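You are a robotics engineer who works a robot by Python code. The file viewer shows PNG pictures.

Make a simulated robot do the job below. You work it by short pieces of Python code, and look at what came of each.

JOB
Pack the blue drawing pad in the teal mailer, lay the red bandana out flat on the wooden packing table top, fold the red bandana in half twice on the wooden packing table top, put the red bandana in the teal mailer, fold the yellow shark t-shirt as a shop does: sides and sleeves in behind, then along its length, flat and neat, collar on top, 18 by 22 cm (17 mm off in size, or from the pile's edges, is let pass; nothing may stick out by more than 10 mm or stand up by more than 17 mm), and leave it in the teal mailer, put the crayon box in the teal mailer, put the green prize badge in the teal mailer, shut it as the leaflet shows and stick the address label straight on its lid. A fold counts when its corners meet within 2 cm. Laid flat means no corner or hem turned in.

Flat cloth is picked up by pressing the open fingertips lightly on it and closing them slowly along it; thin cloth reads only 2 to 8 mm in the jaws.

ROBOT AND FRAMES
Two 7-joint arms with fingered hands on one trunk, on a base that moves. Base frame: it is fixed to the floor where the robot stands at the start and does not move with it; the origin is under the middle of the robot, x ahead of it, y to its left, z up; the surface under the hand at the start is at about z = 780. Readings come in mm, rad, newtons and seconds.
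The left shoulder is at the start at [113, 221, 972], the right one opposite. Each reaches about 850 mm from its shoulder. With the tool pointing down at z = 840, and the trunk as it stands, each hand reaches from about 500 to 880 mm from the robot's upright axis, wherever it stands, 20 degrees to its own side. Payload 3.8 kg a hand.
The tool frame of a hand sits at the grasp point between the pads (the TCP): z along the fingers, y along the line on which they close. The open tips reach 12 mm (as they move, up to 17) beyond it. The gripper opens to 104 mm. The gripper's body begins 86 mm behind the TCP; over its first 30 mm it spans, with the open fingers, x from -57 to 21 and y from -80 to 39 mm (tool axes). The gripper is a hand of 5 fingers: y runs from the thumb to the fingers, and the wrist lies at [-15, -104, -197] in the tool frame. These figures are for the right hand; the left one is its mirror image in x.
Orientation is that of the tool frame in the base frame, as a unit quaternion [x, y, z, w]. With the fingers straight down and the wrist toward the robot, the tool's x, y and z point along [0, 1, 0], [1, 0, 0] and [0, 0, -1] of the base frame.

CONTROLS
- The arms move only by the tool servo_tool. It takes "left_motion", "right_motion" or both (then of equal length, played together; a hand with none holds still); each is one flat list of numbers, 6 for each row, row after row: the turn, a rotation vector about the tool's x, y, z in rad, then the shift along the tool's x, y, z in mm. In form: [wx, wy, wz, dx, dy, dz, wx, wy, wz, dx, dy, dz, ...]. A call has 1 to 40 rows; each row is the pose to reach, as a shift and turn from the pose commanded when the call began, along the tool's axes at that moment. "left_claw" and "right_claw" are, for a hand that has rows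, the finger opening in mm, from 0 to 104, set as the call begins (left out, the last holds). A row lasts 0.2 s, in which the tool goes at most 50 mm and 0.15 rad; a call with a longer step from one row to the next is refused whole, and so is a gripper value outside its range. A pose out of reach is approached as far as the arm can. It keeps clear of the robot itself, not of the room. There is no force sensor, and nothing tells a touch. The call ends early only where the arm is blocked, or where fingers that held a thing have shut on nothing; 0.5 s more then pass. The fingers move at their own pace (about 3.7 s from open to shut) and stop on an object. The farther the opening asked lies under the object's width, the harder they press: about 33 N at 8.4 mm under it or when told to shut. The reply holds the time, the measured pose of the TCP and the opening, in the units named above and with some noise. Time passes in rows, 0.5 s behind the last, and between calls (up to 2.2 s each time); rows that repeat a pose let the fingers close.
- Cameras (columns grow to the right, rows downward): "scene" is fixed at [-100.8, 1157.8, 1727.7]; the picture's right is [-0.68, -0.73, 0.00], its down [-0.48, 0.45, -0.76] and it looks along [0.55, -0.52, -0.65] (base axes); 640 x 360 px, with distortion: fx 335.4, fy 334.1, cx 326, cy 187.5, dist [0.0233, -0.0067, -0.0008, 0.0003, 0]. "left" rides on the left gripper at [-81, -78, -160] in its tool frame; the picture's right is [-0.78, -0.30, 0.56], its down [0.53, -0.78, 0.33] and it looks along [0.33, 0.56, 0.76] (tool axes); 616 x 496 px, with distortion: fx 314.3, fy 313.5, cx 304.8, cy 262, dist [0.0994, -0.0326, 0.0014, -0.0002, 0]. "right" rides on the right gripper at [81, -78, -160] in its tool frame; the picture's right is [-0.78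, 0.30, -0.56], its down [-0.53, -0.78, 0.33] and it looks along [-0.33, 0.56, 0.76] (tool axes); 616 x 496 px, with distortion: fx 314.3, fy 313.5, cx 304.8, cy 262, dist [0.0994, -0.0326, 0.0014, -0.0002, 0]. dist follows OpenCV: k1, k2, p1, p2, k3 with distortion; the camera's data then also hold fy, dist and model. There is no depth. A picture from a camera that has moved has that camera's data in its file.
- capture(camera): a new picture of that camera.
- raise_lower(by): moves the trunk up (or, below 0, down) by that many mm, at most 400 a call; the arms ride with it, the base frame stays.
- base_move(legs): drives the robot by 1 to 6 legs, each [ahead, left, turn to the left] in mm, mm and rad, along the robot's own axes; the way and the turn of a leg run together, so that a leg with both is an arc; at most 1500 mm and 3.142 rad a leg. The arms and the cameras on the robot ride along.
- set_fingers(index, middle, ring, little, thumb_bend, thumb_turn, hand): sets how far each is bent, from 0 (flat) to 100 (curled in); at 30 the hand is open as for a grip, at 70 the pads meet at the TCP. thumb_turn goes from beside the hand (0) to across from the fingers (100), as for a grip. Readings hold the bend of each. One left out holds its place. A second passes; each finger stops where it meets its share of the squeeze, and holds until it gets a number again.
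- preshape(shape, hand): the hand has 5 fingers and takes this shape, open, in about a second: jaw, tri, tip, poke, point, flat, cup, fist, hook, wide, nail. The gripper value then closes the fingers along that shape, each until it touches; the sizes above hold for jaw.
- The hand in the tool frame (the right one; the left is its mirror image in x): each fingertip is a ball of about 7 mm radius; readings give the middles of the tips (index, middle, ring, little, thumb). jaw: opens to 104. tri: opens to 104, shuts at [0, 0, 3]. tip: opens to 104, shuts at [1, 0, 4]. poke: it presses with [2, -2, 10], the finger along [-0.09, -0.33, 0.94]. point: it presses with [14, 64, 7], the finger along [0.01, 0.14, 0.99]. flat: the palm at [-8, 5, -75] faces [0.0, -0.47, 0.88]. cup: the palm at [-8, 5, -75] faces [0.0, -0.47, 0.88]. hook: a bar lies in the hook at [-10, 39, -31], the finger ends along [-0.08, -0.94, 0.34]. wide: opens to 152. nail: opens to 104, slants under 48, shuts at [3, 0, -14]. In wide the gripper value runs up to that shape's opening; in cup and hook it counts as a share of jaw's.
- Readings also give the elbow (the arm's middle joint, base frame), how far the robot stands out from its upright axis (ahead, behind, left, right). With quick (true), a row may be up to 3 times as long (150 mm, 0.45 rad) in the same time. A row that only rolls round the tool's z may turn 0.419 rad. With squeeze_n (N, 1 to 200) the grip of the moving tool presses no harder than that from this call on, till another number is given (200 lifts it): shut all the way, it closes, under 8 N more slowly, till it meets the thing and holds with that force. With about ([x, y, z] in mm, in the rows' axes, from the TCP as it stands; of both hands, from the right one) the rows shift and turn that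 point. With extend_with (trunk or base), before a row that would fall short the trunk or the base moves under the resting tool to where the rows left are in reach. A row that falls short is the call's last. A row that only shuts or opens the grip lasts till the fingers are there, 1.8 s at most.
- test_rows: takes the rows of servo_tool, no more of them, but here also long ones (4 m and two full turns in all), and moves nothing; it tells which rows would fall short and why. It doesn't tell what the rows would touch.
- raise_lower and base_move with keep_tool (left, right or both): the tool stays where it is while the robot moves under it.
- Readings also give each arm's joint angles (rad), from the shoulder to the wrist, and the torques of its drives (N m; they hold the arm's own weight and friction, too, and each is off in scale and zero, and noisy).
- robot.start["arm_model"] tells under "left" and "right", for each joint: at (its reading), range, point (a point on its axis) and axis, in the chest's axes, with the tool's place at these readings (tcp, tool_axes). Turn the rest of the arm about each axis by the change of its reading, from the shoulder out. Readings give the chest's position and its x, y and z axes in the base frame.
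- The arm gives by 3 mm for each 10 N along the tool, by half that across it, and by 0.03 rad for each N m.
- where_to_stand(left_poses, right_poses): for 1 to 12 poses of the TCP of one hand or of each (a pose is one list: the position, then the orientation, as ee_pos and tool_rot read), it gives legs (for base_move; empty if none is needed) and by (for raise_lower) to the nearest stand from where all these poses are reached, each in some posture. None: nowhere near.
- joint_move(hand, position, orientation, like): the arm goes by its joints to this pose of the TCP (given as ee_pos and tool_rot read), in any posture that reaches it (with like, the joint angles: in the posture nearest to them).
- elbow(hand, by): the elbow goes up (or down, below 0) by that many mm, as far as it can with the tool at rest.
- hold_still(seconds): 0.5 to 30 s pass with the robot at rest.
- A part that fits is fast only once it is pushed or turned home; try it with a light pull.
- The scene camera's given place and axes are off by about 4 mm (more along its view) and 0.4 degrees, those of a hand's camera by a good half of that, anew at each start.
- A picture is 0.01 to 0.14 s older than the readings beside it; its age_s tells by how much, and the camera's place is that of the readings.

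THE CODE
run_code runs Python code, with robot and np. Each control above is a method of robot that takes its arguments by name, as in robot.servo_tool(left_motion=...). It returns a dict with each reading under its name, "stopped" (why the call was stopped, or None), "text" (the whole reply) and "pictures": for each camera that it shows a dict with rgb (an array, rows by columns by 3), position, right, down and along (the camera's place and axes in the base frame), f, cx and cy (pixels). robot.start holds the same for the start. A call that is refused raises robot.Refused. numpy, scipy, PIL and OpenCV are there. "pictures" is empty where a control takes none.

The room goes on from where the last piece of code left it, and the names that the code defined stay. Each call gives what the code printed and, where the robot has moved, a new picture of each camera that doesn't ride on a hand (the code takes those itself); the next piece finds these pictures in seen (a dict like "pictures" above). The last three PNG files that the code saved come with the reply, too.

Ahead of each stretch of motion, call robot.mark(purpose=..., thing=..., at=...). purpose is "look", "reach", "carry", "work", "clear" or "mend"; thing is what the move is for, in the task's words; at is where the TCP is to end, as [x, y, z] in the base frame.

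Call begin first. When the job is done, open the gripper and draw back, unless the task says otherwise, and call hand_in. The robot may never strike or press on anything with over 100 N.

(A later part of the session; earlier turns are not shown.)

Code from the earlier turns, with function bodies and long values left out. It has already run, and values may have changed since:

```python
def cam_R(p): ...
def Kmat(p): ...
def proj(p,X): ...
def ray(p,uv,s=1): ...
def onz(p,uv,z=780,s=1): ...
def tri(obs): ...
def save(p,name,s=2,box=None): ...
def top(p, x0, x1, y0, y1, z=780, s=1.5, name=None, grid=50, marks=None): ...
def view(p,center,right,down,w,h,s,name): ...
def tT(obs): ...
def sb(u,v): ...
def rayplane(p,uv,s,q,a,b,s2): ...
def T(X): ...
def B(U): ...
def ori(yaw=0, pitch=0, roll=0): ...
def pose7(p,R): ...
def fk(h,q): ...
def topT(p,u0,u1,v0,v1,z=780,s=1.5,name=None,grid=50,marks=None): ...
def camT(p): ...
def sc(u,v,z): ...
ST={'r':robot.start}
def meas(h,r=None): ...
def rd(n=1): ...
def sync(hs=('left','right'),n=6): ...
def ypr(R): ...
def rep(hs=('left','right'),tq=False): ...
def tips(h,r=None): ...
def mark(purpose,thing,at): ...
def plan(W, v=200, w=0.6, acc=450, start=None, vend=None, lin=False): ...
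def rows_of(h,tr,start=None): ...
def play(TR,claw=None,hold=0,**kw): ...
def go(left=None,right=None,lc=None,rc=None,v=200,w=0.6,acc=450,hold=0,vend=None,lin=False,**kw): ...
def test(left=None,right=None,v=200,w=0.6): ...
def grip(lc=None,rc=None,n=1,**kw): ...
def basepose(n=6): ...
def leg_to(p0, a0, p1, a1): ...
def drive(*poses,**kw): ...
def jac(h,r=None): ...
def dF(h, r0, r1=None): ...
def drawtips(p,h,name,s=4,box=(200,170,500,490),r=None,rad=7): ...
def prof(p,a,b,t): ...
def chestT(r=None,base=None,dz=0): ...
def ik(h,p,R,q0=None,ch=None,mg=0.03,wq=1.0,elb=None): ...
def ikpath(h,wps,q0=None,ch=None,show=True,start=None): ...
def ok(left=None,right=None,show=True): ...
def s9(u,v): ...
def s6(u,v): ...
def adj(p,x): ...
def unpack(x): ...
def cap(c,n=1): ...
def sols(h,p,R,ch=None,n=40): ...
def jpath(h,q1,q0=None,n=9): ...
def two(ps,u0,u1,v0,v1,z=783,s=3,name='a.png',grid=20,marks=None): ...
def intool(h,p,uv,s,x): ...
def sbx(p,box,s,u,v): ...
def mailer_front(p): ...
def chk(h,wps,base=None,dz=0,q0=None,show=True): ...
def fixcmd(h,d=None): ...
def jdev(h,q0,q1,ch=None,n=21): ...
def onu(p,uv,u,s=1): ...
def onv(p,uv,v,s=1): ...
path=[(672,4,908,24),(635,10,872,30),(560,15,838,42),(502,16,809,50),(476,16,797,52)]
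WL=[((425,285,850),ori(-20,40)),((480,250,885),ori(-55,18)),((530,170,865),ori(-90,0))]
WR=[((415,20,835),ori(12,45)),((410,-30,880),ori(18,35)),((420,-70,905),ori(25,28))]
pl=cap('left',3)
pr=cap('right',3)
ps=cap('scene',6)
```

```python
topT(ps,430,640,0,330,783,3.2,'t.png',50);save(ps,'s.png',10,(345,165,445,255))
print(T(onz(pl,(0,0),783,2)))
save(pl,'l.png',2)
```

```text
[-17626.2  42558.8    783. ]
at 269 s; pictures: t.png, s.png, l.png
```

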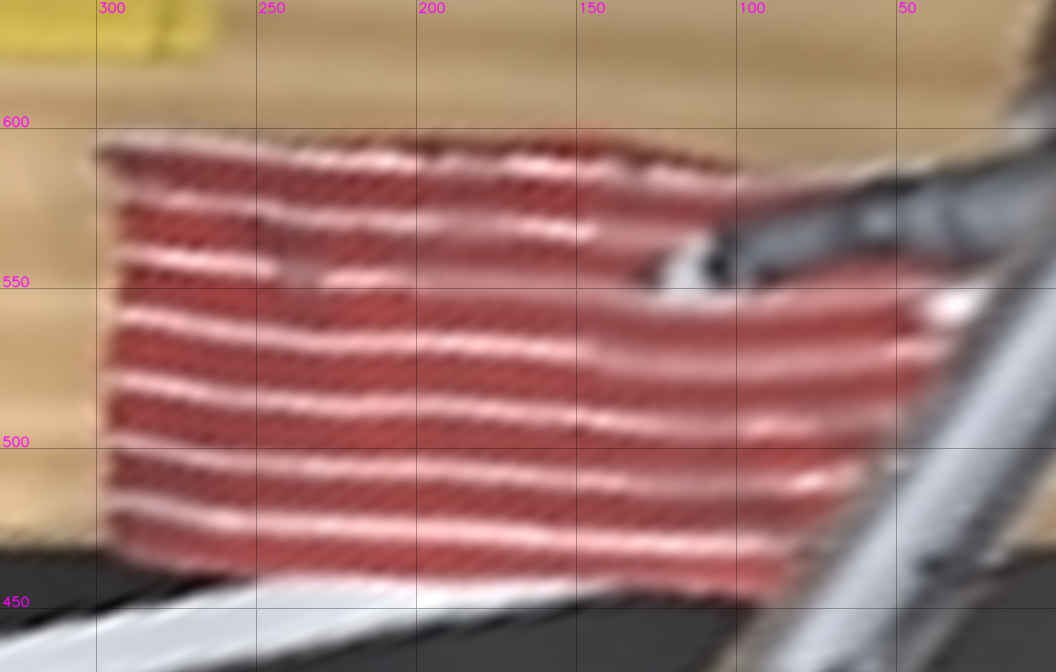

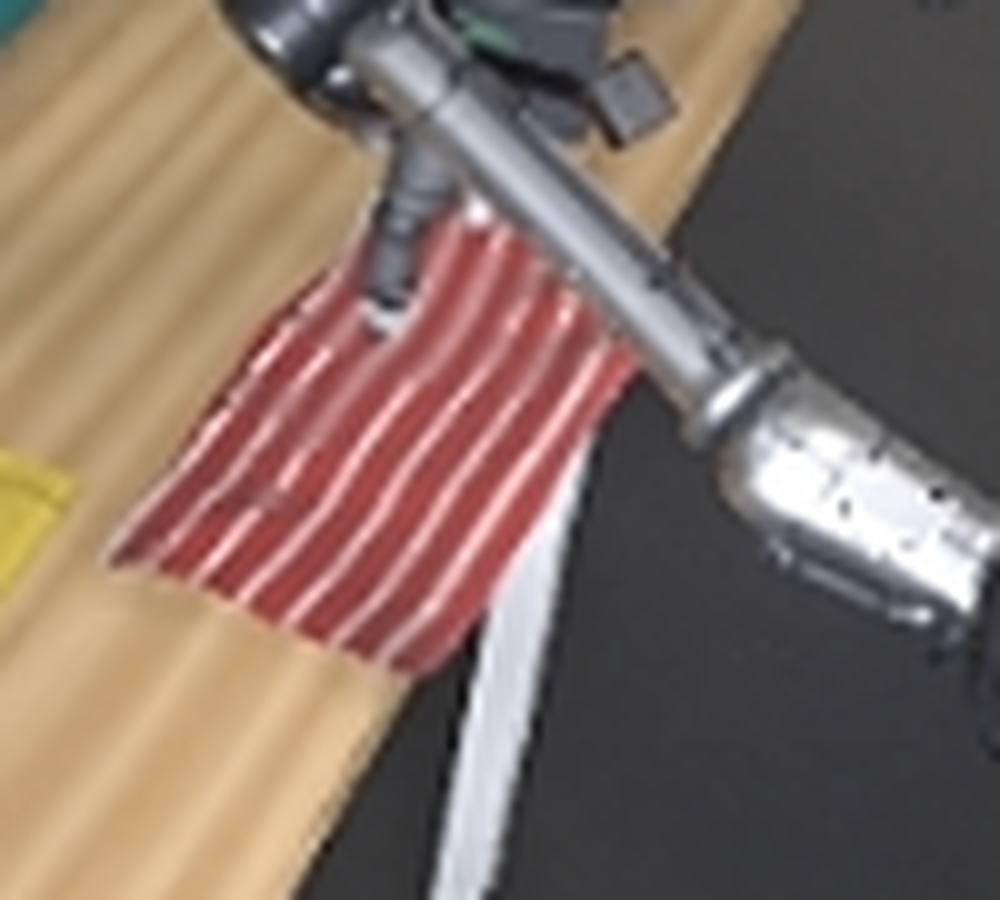

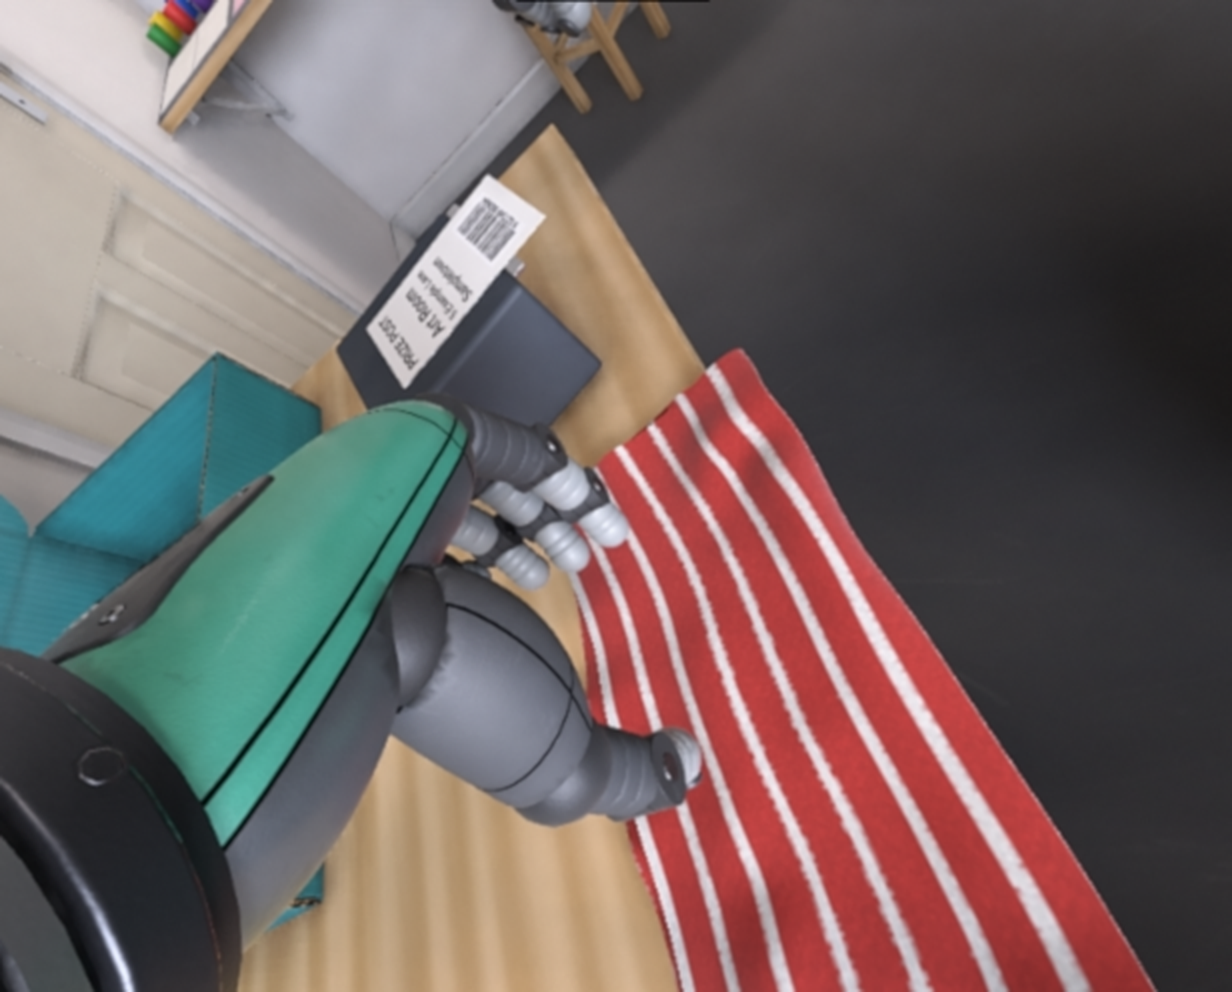

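```python
mark('reach','red bandana',(525,160,787))
W=[((526,161,812),ori(-92,-0.7))]
if ok(left=W): go(left=W,lc=68,v=100)
r0=ST['r'];rep(['left'])
go(left=[((526,160.5,788),ori(-92,-0.7))],v=60)
print(dF('left',r0));rep(['left'],tq=True);print(tips('left'))
pr=cap('right',2);pl=cap('left',2)
save(pr,'r.png',5,(0,60,260,320));save(pl,'l.png',2)
```

```text
t=270.7 stop=None base [-167.7  149.7] 0.1 chest z 985.3
  left [525.7 160.3 812.2] err [-0.3 -0.7  0.2] ypr [-92.   -0.5  -0.2] dR 0.3 gap 65.7 elbow [239.6 372.8 951.9]
[ 1.  -0.8  3.1]
t=271.8 stop=None base [-167.7  149.7] 0.1 chest z 985.5
  left [525.6 159.2 790.4] err [-0.4 -1.3  2.4] ypr [-92.   -0.4  -0.1] dR 0.4 gap 65.9 elbow [238.3 374.5 940.1]
     q [1.78, 0.09, -0.95, 0.63, 1.56, -1.5, -1.14] tq [16.95, -1.09, 2.89, 3.41, 0.37, 0.09, 0.05] bend [44.0, 45.0, 44.0, 46.0, 45.0, 100.0]
[[518.  118.5 786.4]
 [535.1 118.  786.7]
 [551.3 117.6 789.2]
 [566.3 117.4 802.6]
 [528.7 201.3 787.7]]
at 272 s; pictures: scene, r.png, l.png
```

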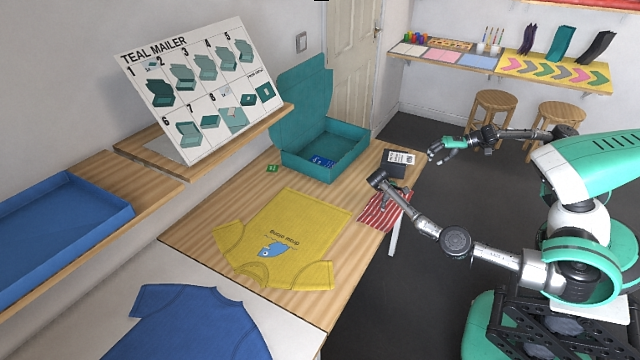

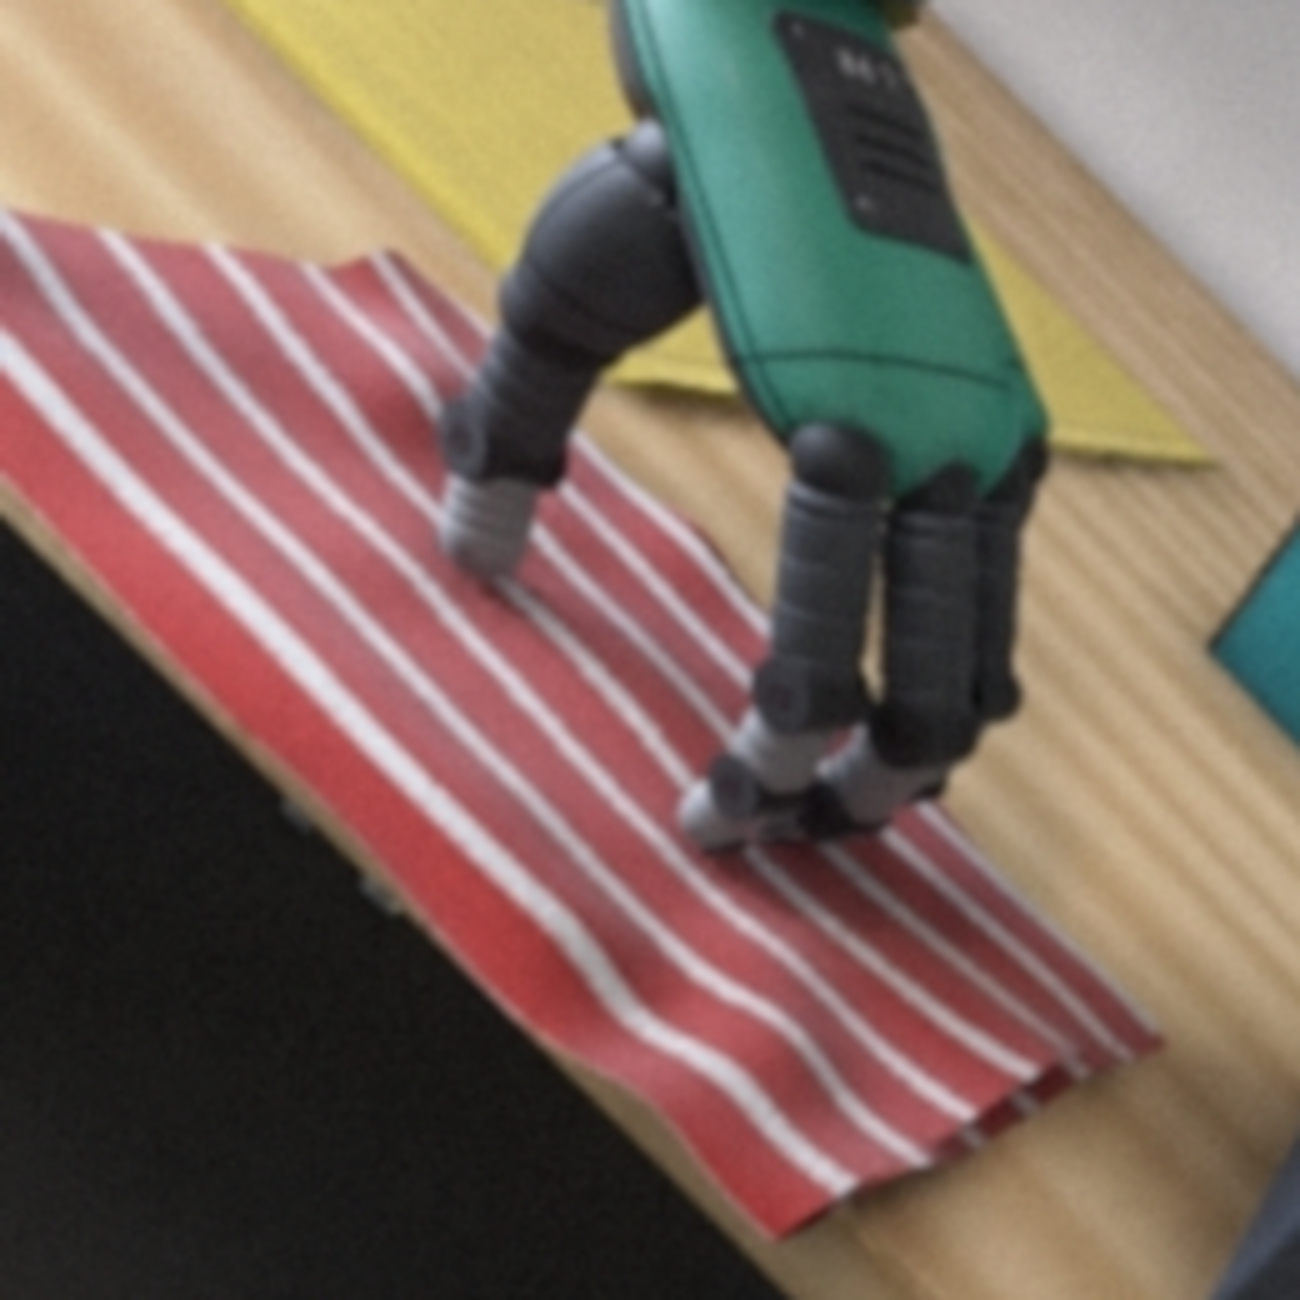

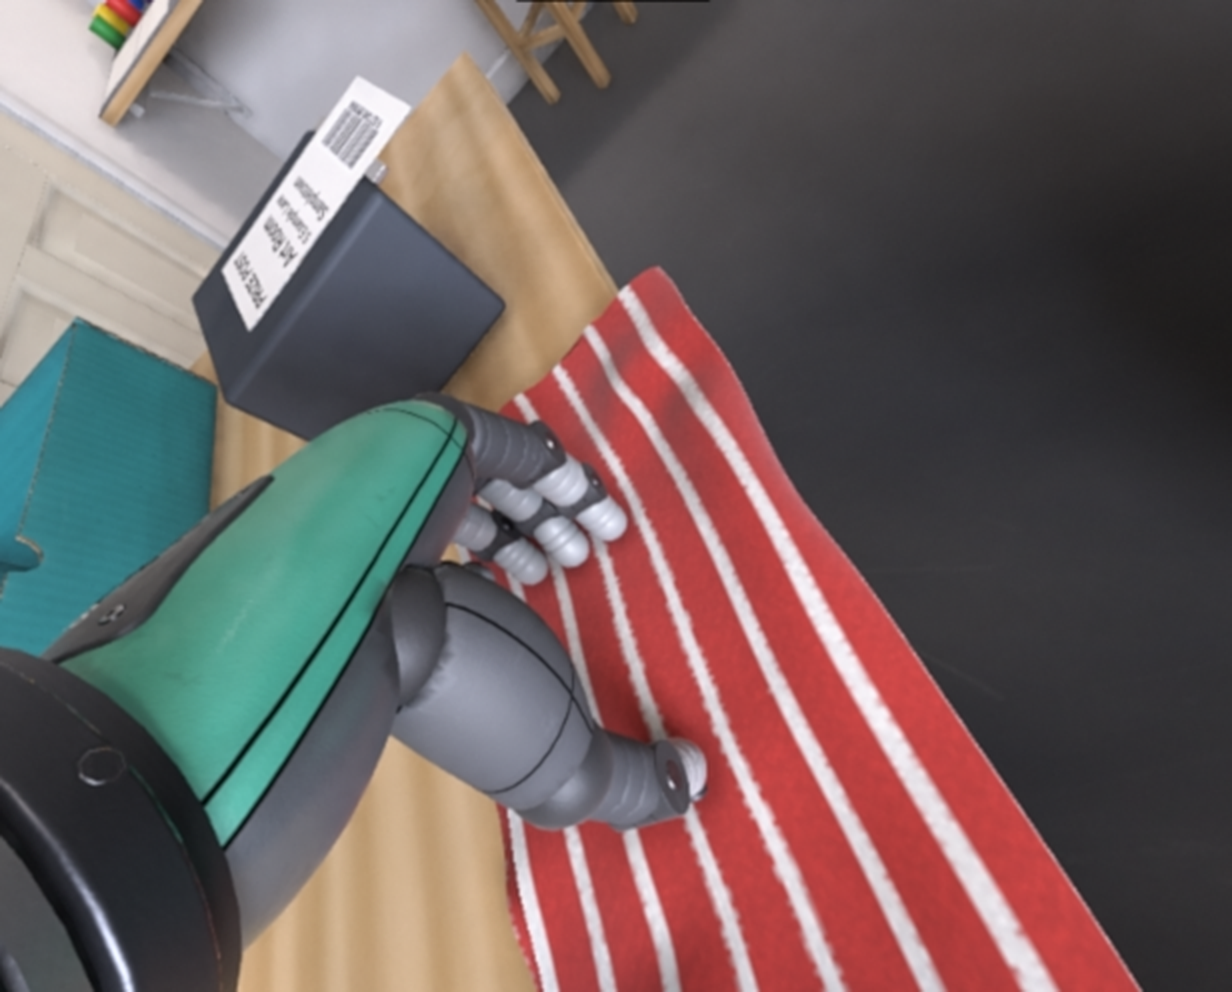

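```python
mark('work','red bandana',(525,160,785))
go(left=[((526,161,784.5),ori(-92,-0.5))],v=40)
print(dF('left',r0));rep(['left'])
grip(lc=42,n=1,squeeze_n=25);rep(['left']);print(tips('left'))
pr=cap('right',2);ps=cap('scene',6)
save(pr,'r.png',5,(0,60,260,320));two([ps,pr],430,640,0,330,783,2.2,'t.png',50,[])
```

```text
[ 0.4 -0.9 10. ]
t=273.2 stop=None base [-167.7  149.7] 0.1 chest z 985.6
  left [525.6 159.5 791.3] err [-0.4 -1.5  6.8] ypr [-92.   -0.3   0.3] dR 0.3 gap 69.4 elbow [238.3 374.5 940.1]
!! stopped in row 1 (left hand): the held thing left the tool; the commanded pose is now the measured one [] clock: 275.6
left_ee_pos: [452.8, 311.9, 791.8]
left_tool_rot: [0.991, 0.137, 0.002, -0.001]
left_finger_gap: 53.8
left_shape: wide
left_bend: [49.0, 51.0, 54.0, 54.0, 47.0, 100.0]
left_fingertips: [[-6.8, 33.6, 5.0], [11.0, 30.9, 5.5], [27.2, 28.6, 0.4], [42.9, 31.0, -11.3], [0.2, -37.2, 2.5]]
left_joint angles: [1.78, 0.091, -0.948, 0.637, 1.56, -1.506, -1.138]
left_joint torques: [17.62, -0.95, 3.19, 3.33, 0.35, 0.36, -0.02]
left_elbow: [113.1, 430.0, 939.0]
right_ee_pos: [420.6, 60.5, 905.7]
t=275.6 stop=stopped in row 1 (left hand): the held thing left the tool; the commanded pose is now the measured one base [-167.7  149.7] 0.1 chest z 984.9
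  left [526.2 159.5 791.8] err [0. 0. 0.] ypr [-92.   -0.1   0.2] dR 0.0 gap 53.8 elbow [238.5 375.3 939. ]
[[518.3 126.1 786.7]
 [536.2 128.2 786.3]
 [552.4 130.  791.5]
 [568.  127.  803.2]
 [527.7 196.6 789.4]]
at 276 s; pictures: scene, r.png, t.png, t.png
```

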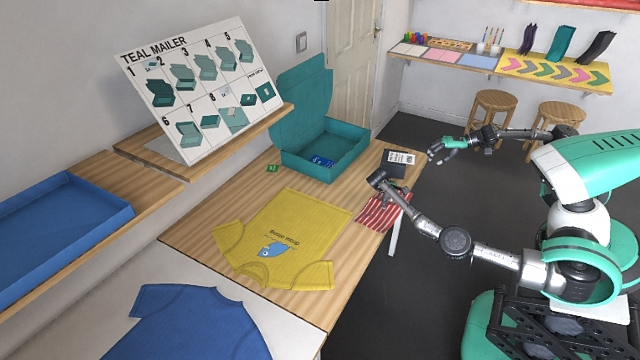

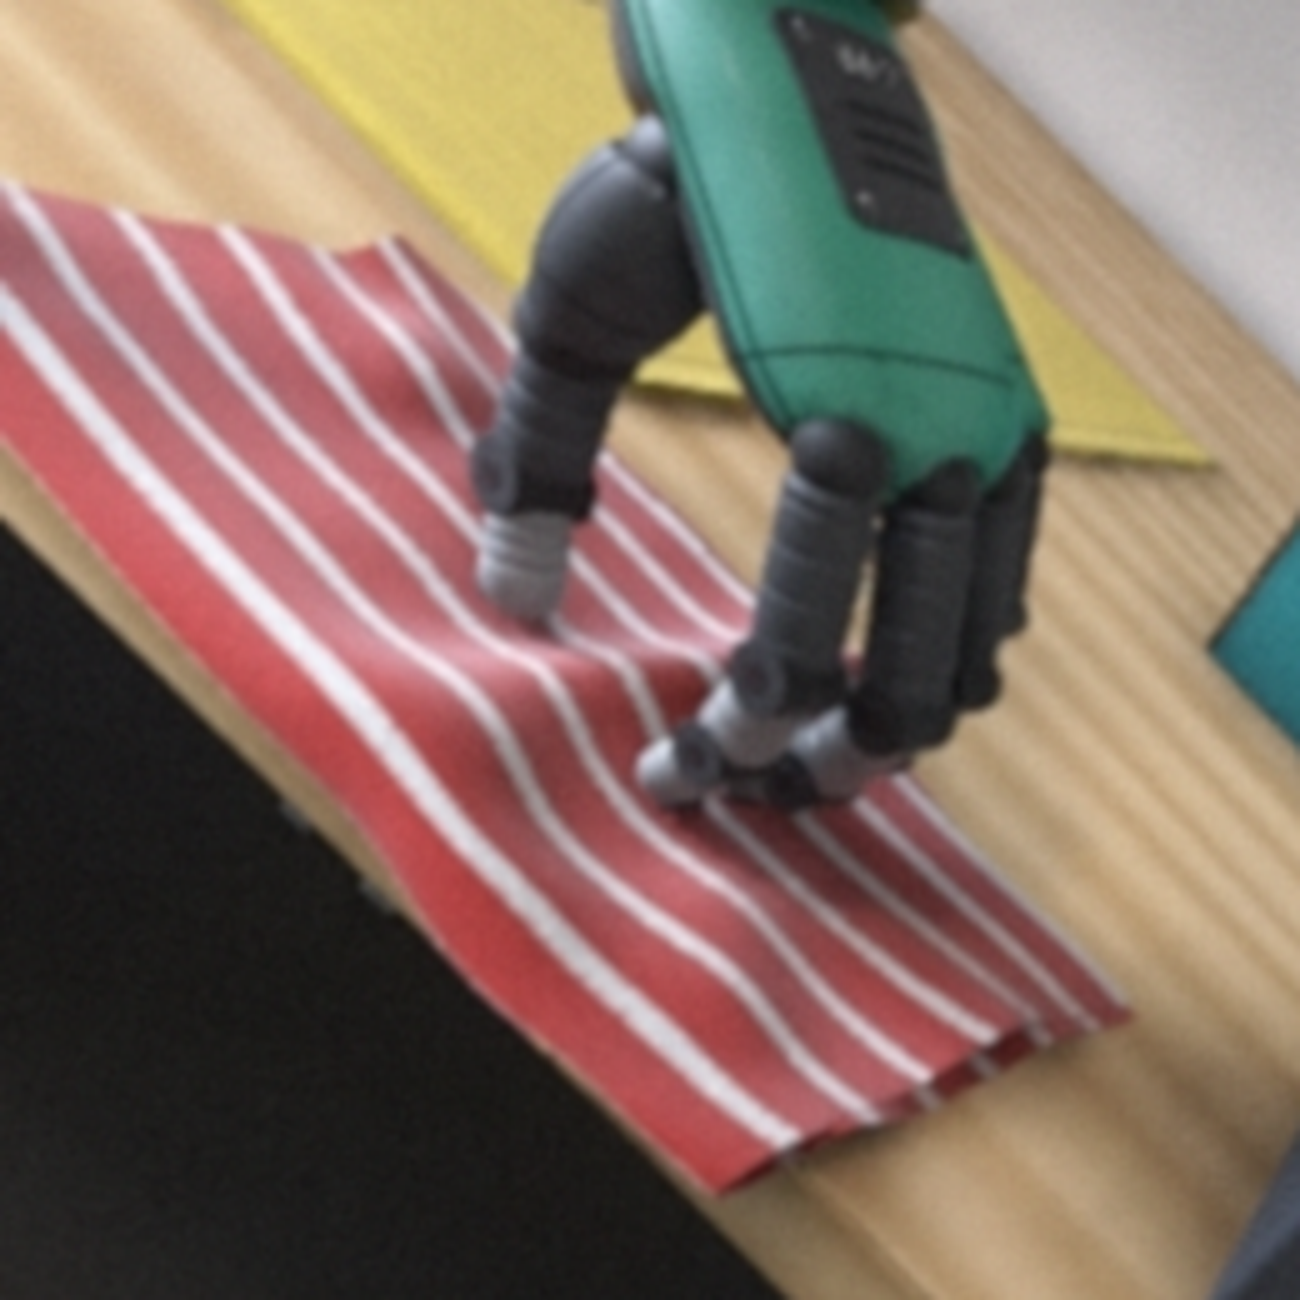

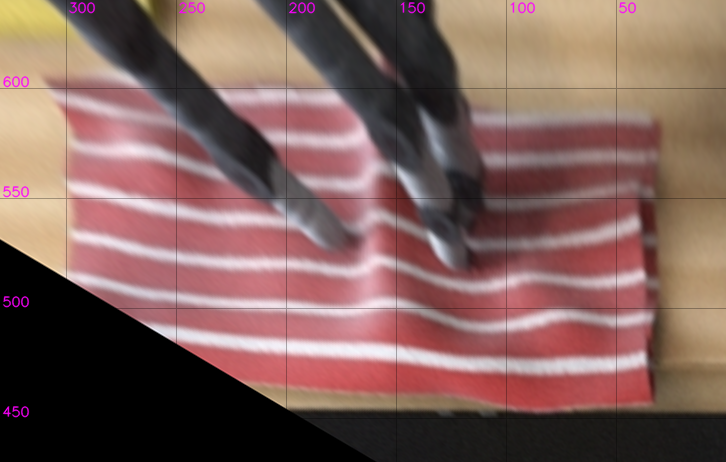

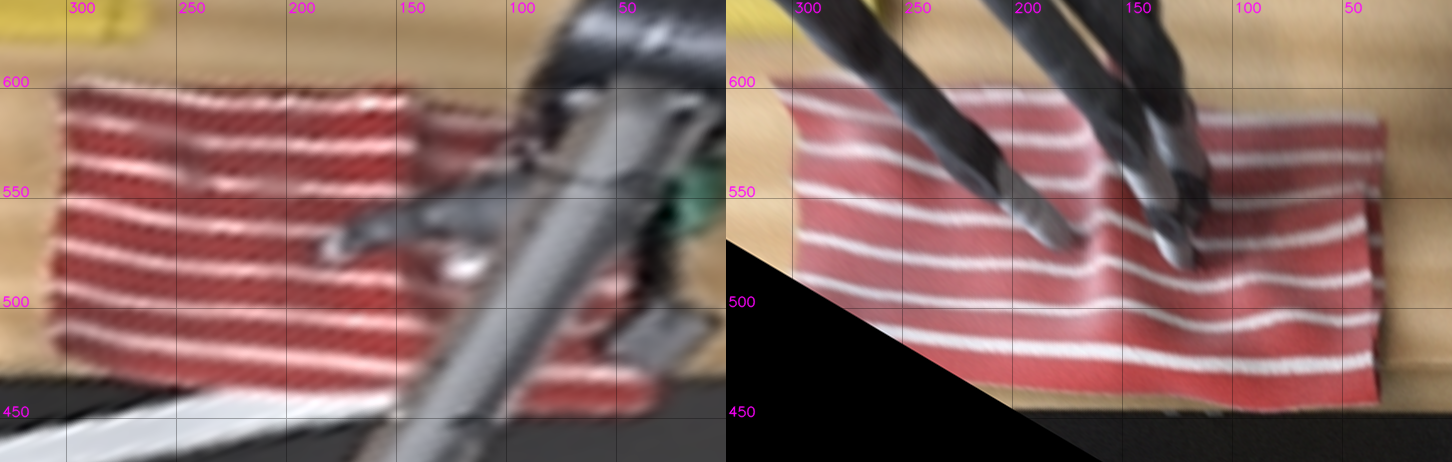

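```python
mark('mend','red bandana',(526,169,786))
go(left=[((526,161,803),ori(-92,0.2))],v=50)
r0=ST['r']
go(left=[((527,169.5,803),ori(-92,0.3))],lc=66,v=20,hold=1)
go(left=[((527,169.5,786),ori(-92,0.3))],v=50)
print(dF('left',r0));rep(['left']);print(tips('left'))
pa=cap('right',2)
mark('work','red bandana',(526,169,786))
ok_=grip(lc=0,n=1,squeeze_n=25);rep(['left']);print(tips('left'))
pr=cap('right',2);ps=cap('scene',6)
save(pr,'r.png',5,(0,60,260,320));two([pa,pr],430,640,0,330,783,2.2,'t.png',50,[])
```

```text
[ 0.3 -0.9  9.4]
t=279.0 stop=None base [-167.7  149.7] 0.1 chest z 985.4
  left [526.3 168.6 790.6] err [-0.7 -0.9  4.6] ypr [-92.   -0.2   0. ] dR 0.5 gap 66.4 elbow [238.4 378.4 938.9]
[[519.2 129.4 786.3]
 [536.3 128.2 786.1]
 [552.  127.5 789.2]
 [567.7 124.7 801.9]
 [527.8 209.7 787.9]]
t=282.7 stop=None base [-167.7  149.7] 0.1 chest z 985.2
  left [526.3 168.6 791. ] err [-0.7 -0.9  5. ] ypr [-92.1   0.    0.3] dR 0.4 gap 0.0 elbow [237.9 380.7 937. ]
[[519.1 167.2 786.8]
 [538.3 168.7 788.2]
 [553.8 168.1 790. ]
 [567.3 126.7 802.6]
 [527.1 181.9 787.7]]
at 283 s; pictures: scene, r.png, t.png, t.png
```

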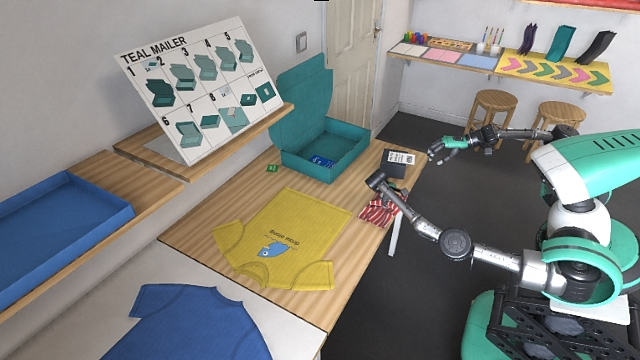

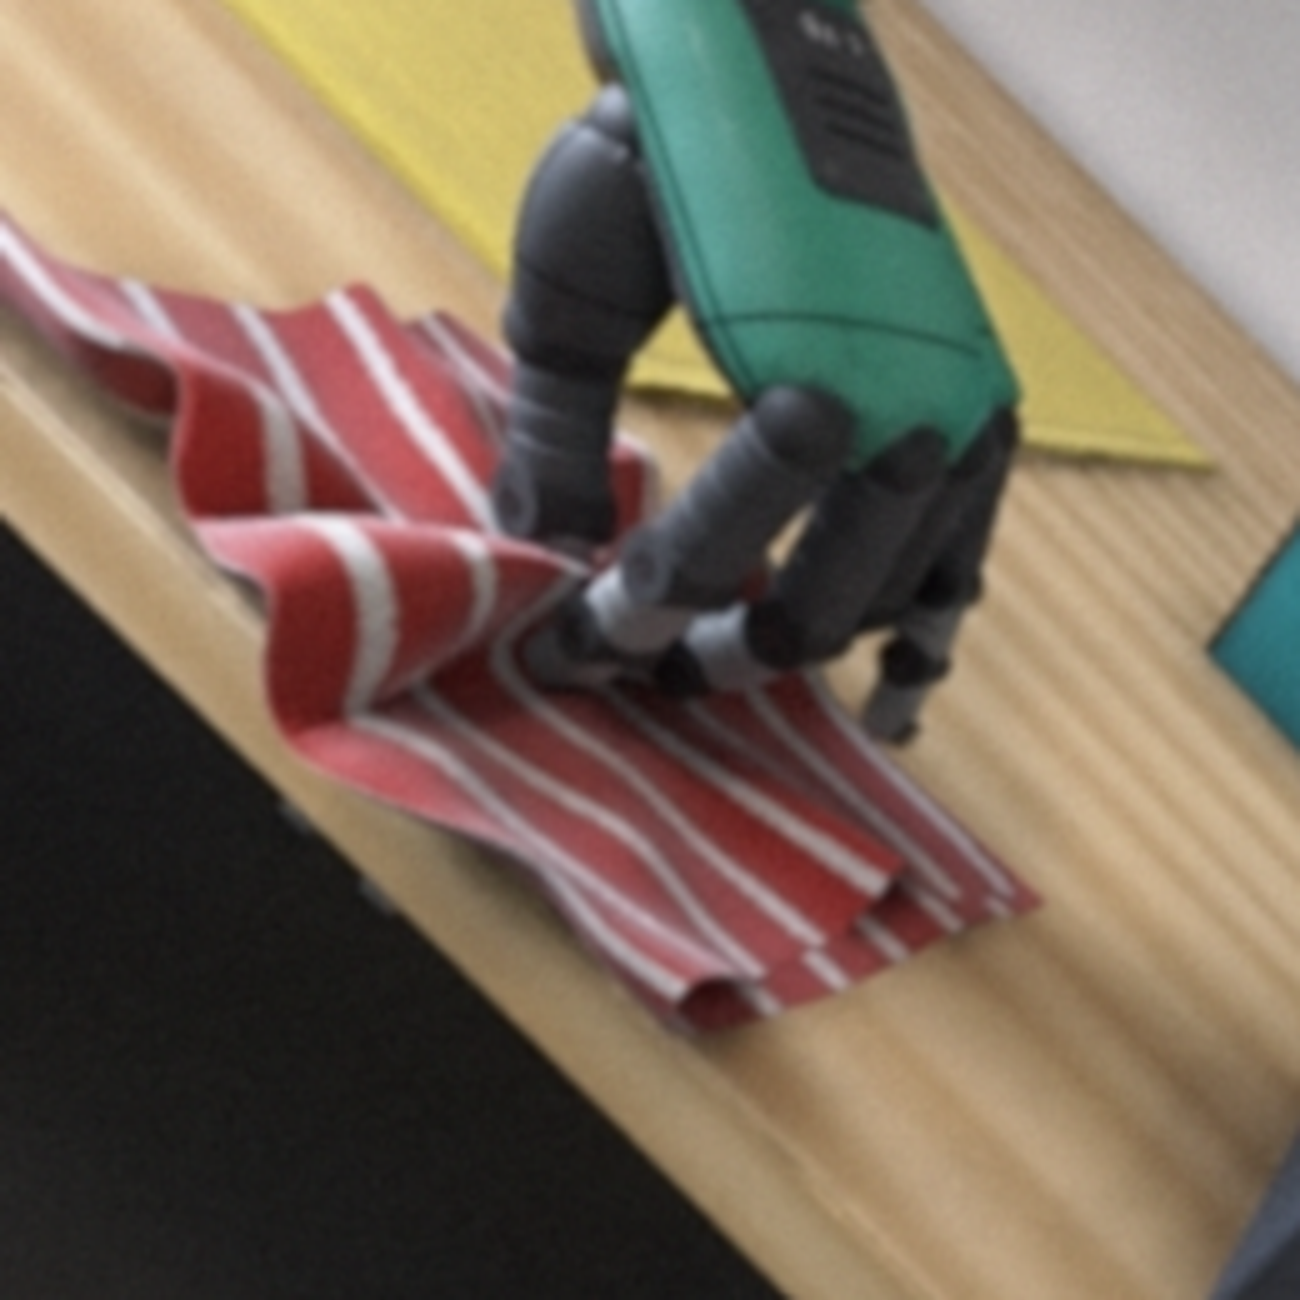

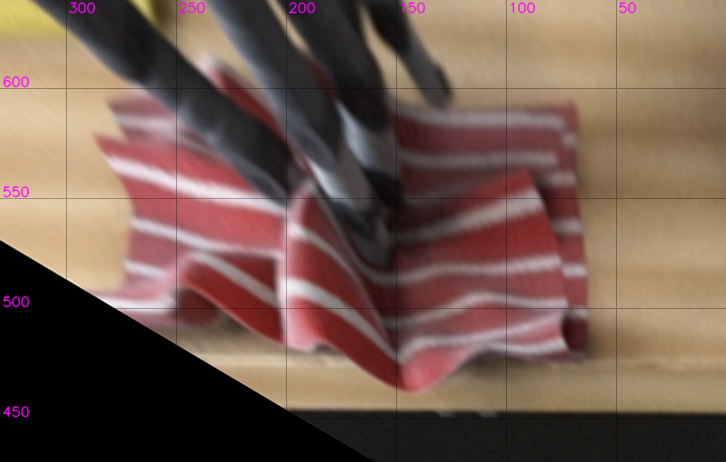

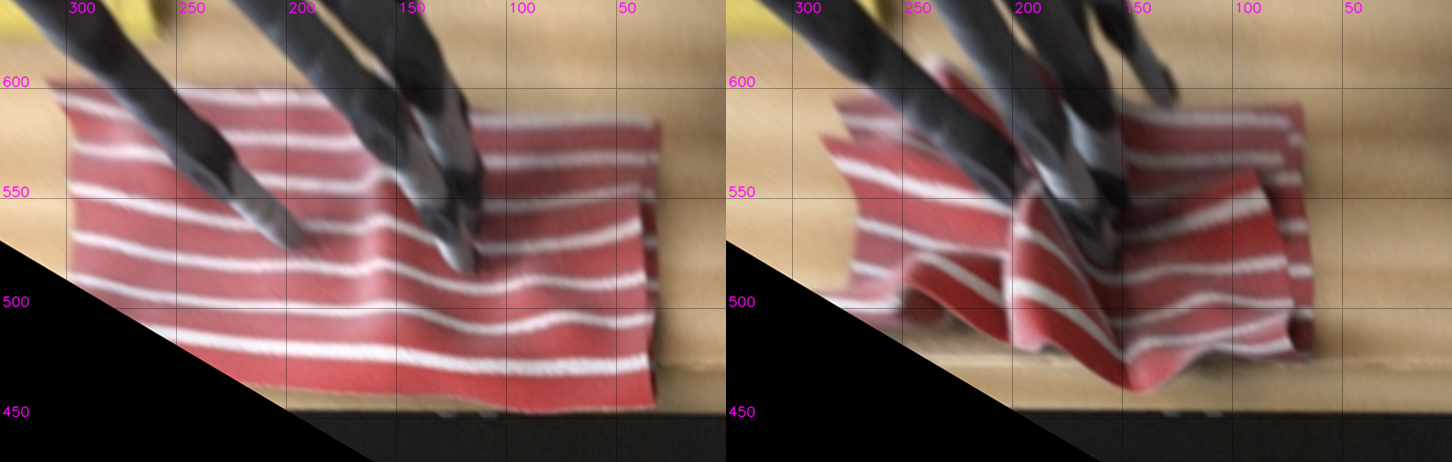

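```python
mark('work','red bandana',(660,165,935))
W=[((522,170,850),ori(-88,2)),((530,172,910),ori(-66,6)),((585,170,936),ori(-30,14)),((660,165,936),ori(-4,20))]
if ok(left=W): go(left=W,v=170,w=0.6,hold=4)
pl=cap('left',2);pr=cap('right',2);ps=cap('scene',6);rep(['left'],tq=True)
save(pl,'l.png',2);save(pr,'r.png',4,(100,40,400,300));save(ps,'s.png',9,(320,130,430,230))
```

```text
t=287.3 stop=None base [-167.7  149.7] 0.1 chest z 985.4
  left [660.  164.4 934.1] err [ 0.  -0.6 -1.9] ypr [-4.1 20.1  0.1] dR 0.2 gap 0.0 elbow [239.7 372.6 985.1]
     q [1.95, 0.09, -1.12, 0.85, 0.66, -1.1, 0.68] tq [19.28, -0.53, 4.75, 2.86, -0.65, 0.85, 0.03] bend [71.0, 71.0, 72.0, 45.0, 66.0, 100.0]
at 287 s; pictures: scene, l.png, r.png, s.png
```

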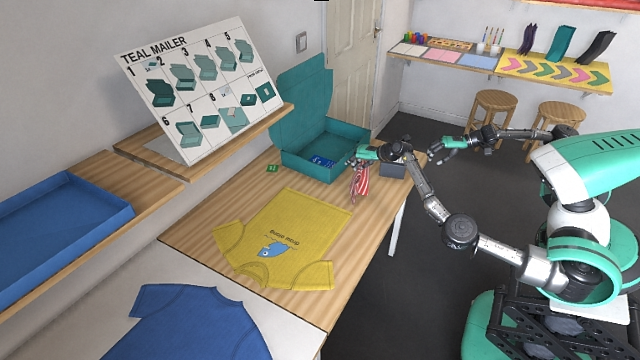

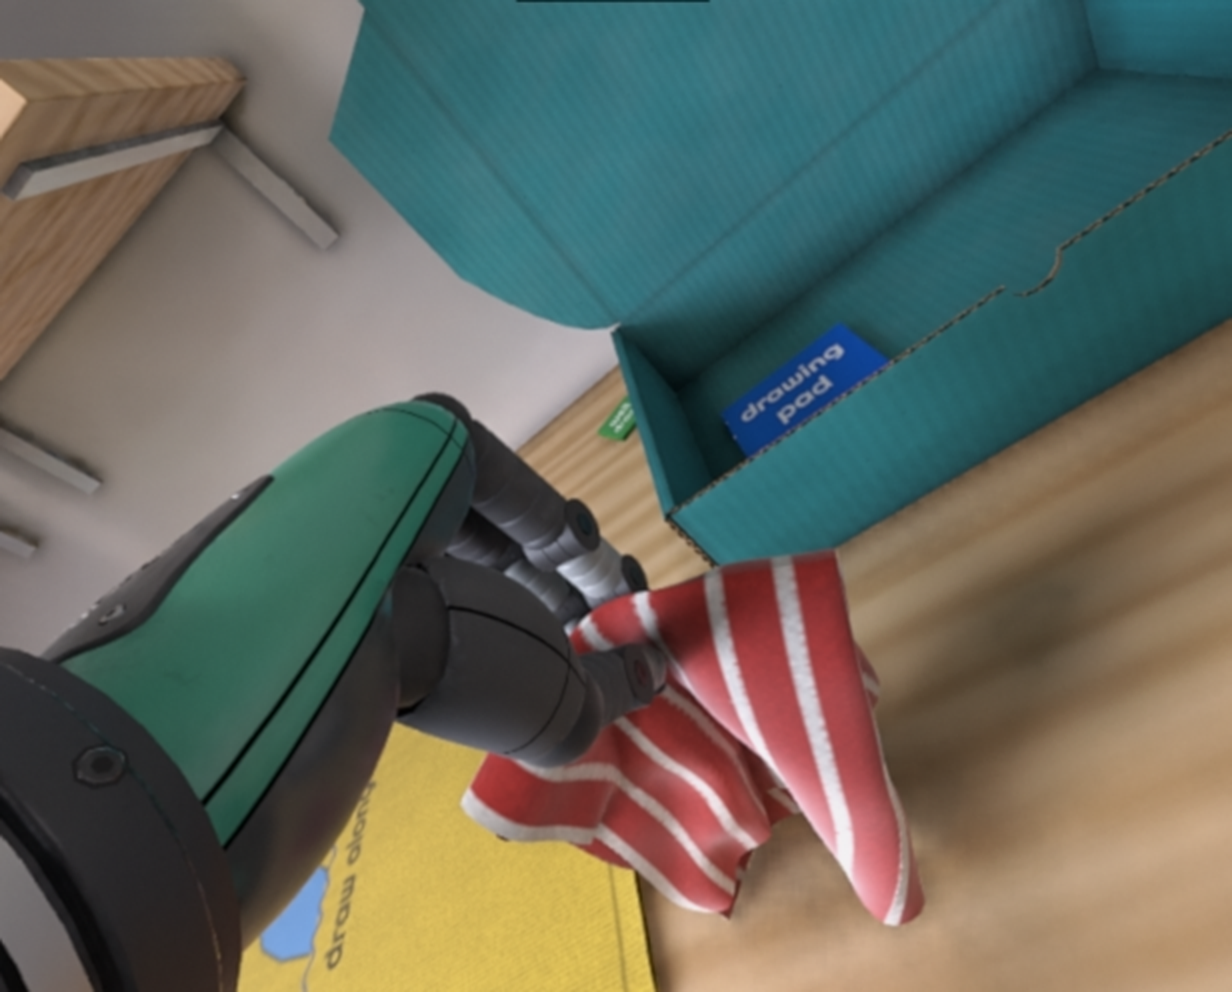

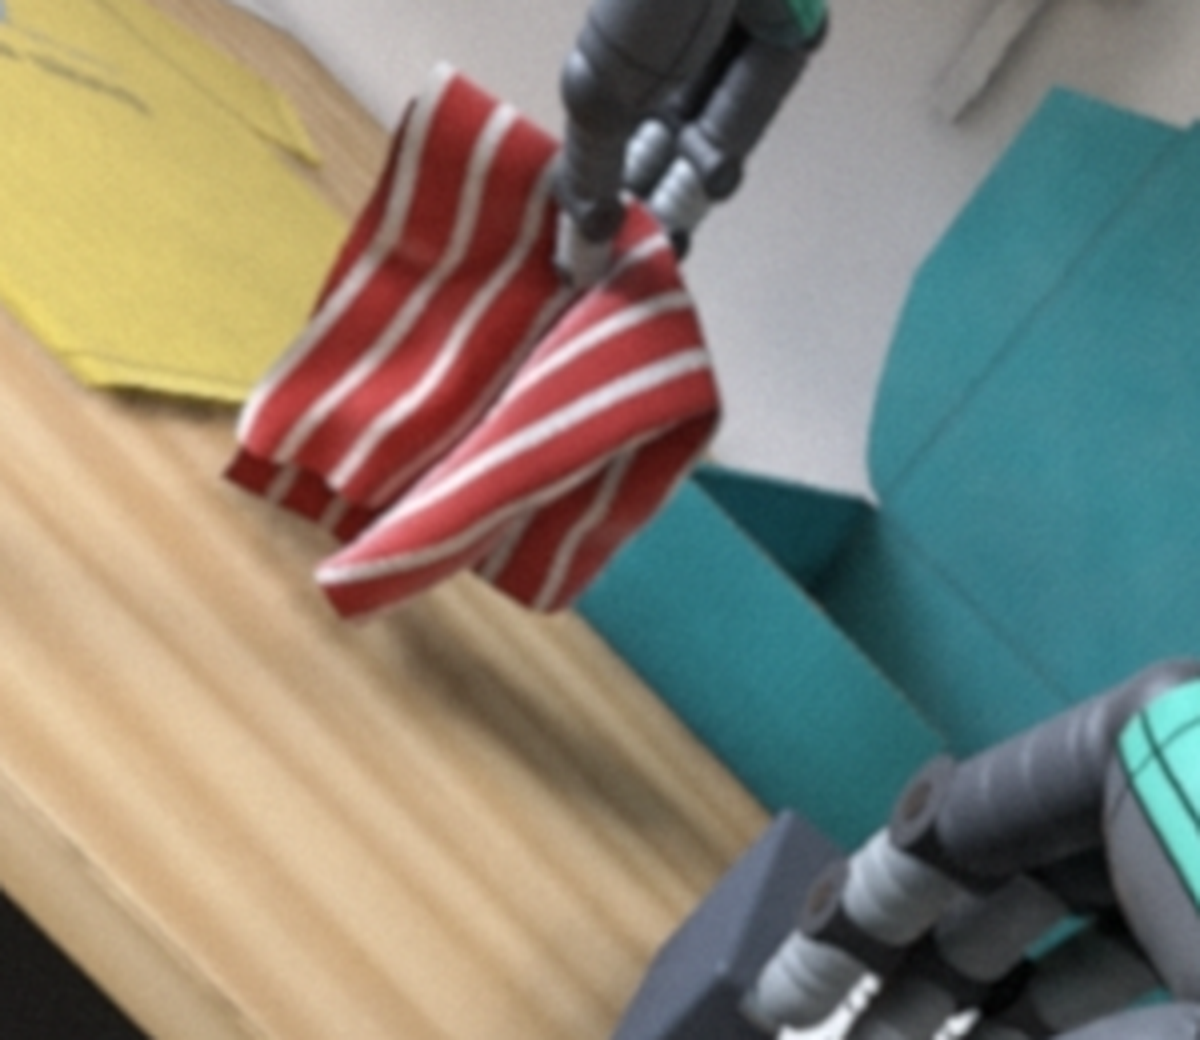

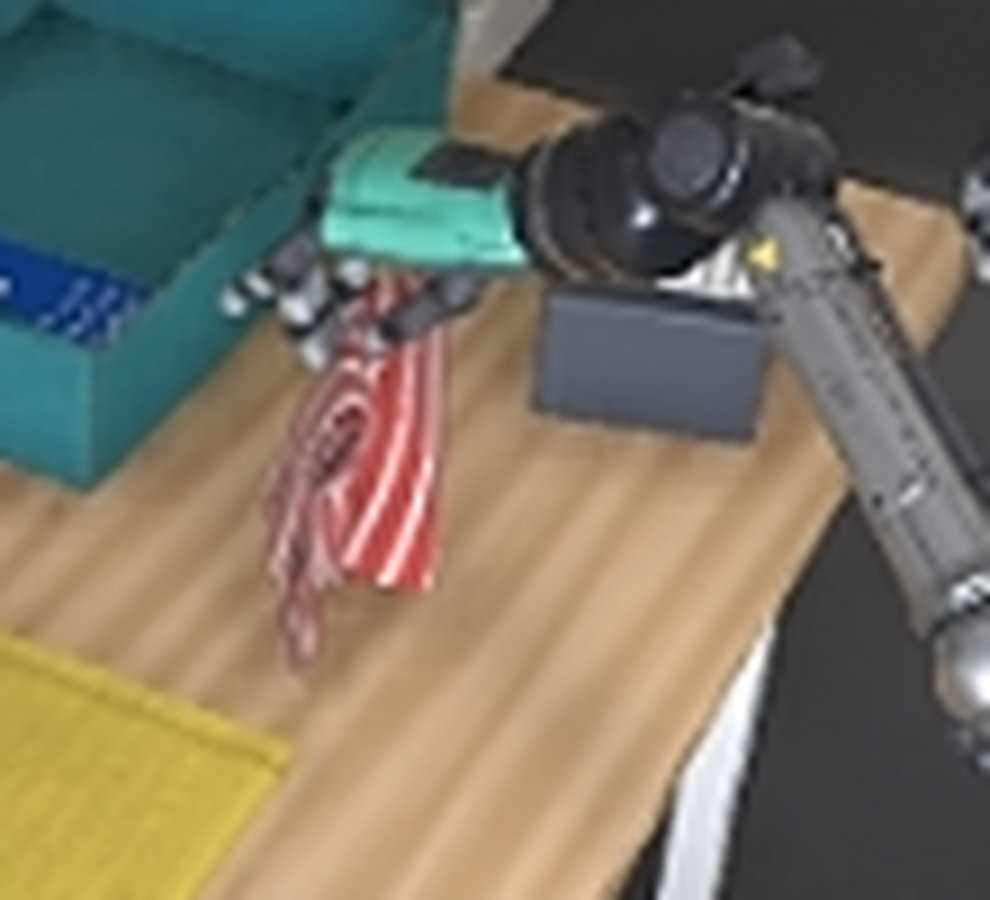

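```python
def rb(u,v,box=(100,40),s=4): return (box[0]+(u+.5)/s-.5,box[1]+(v+.5)/s-.5)
for n,a,b in [('closed',(835,550),(720,410)),('flare',(897,922),(320,577)),('leftTop',(462,800),(447,65)),('nearLB',(727,915),(240,440))]:
    print(n,tT([(pl,a,2),(pr,rb(*b),1)]))
print(onu(pr,rb(555,610),680),onu(pr,rb(555,610),660),onu(pr,rb(222,478),680))
print(tips('left'))
```

```text
closed (array([659.7,  97.7, 919.3]), [3.7, 3.7])
flare (array([617. , 158.8, 796.2]), [4.9, 4.9])
leftTop (array([633.4, 216.6, 943.5]), [6.5, 6.5])
nearLB (array([640. , 220.5, 800.3]), [4.1, 4.1])
[680.  107.5 821.2] [660.   99.8 829.9] [680.  242.9 761.8]
[[662.5 157.1 930.7]
 [662.6 176.9 930.2]
 [661.9 191.8 932.9]
 [695.9 205.1 958.3]
 [649.3 165.3 927.3]]
at 287 s; pictures: none, as the robot has not moved
```

```python
sb=lambda u,v:rb(u,v,(320,130),9)
for n,a,b,c in [('flare',(897,922),(320,577),(432,588)),('flare2',None,(345,617),(432,588)),('nearLB',(727,915),(240,440),(300,660)),('nearLB2',None,(222,478),(300,670)),('leftTop',(462,800),(447,65),(345,415))]:
    o=[(pr,rb(*b),1),(ps,sb(*c),1)]
    print(n,tT(o),tT(o+[(pl,a,2)]) if a else '')
print(camT(pr)['position'],camT(pl)['position'])
view(camT(pr),(650,160,870),(0,-1,0),(0,0,-1),240,220,4,'a.png');save(pl,'l.png',5,(220,260,480,480))
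```

```text
flare (array([610.7, 151.4, 798.2]), [2.6, 2.6]) (array([611.5, 156.1, 800.2]), [5.6, 3.7, 6.0])
flare2 (array([615.2, 140.9, 789.8]), [4.1, 4.1]) 
nearLB (array([644.2, 221.2, 795.2]), [3.1, 3.1]) (array([642.2, 223.3, 796.6]), [5.1, 1.9, 3.7])
nearLB2 (array([644. , 217.6, 782.3]), [0.1, 0.1]) 
leftTop (array([634.8, 213.8, 937.4]), [4.3, 4.3]) (array([633.5, 218.8, 941.1]), [7.6, 4.3, 6.2])
[ 255.1  -56.9 1005.7] [ 524.2   94.2 1058.5]
at 287 s; pictures: a.png, l.png
```

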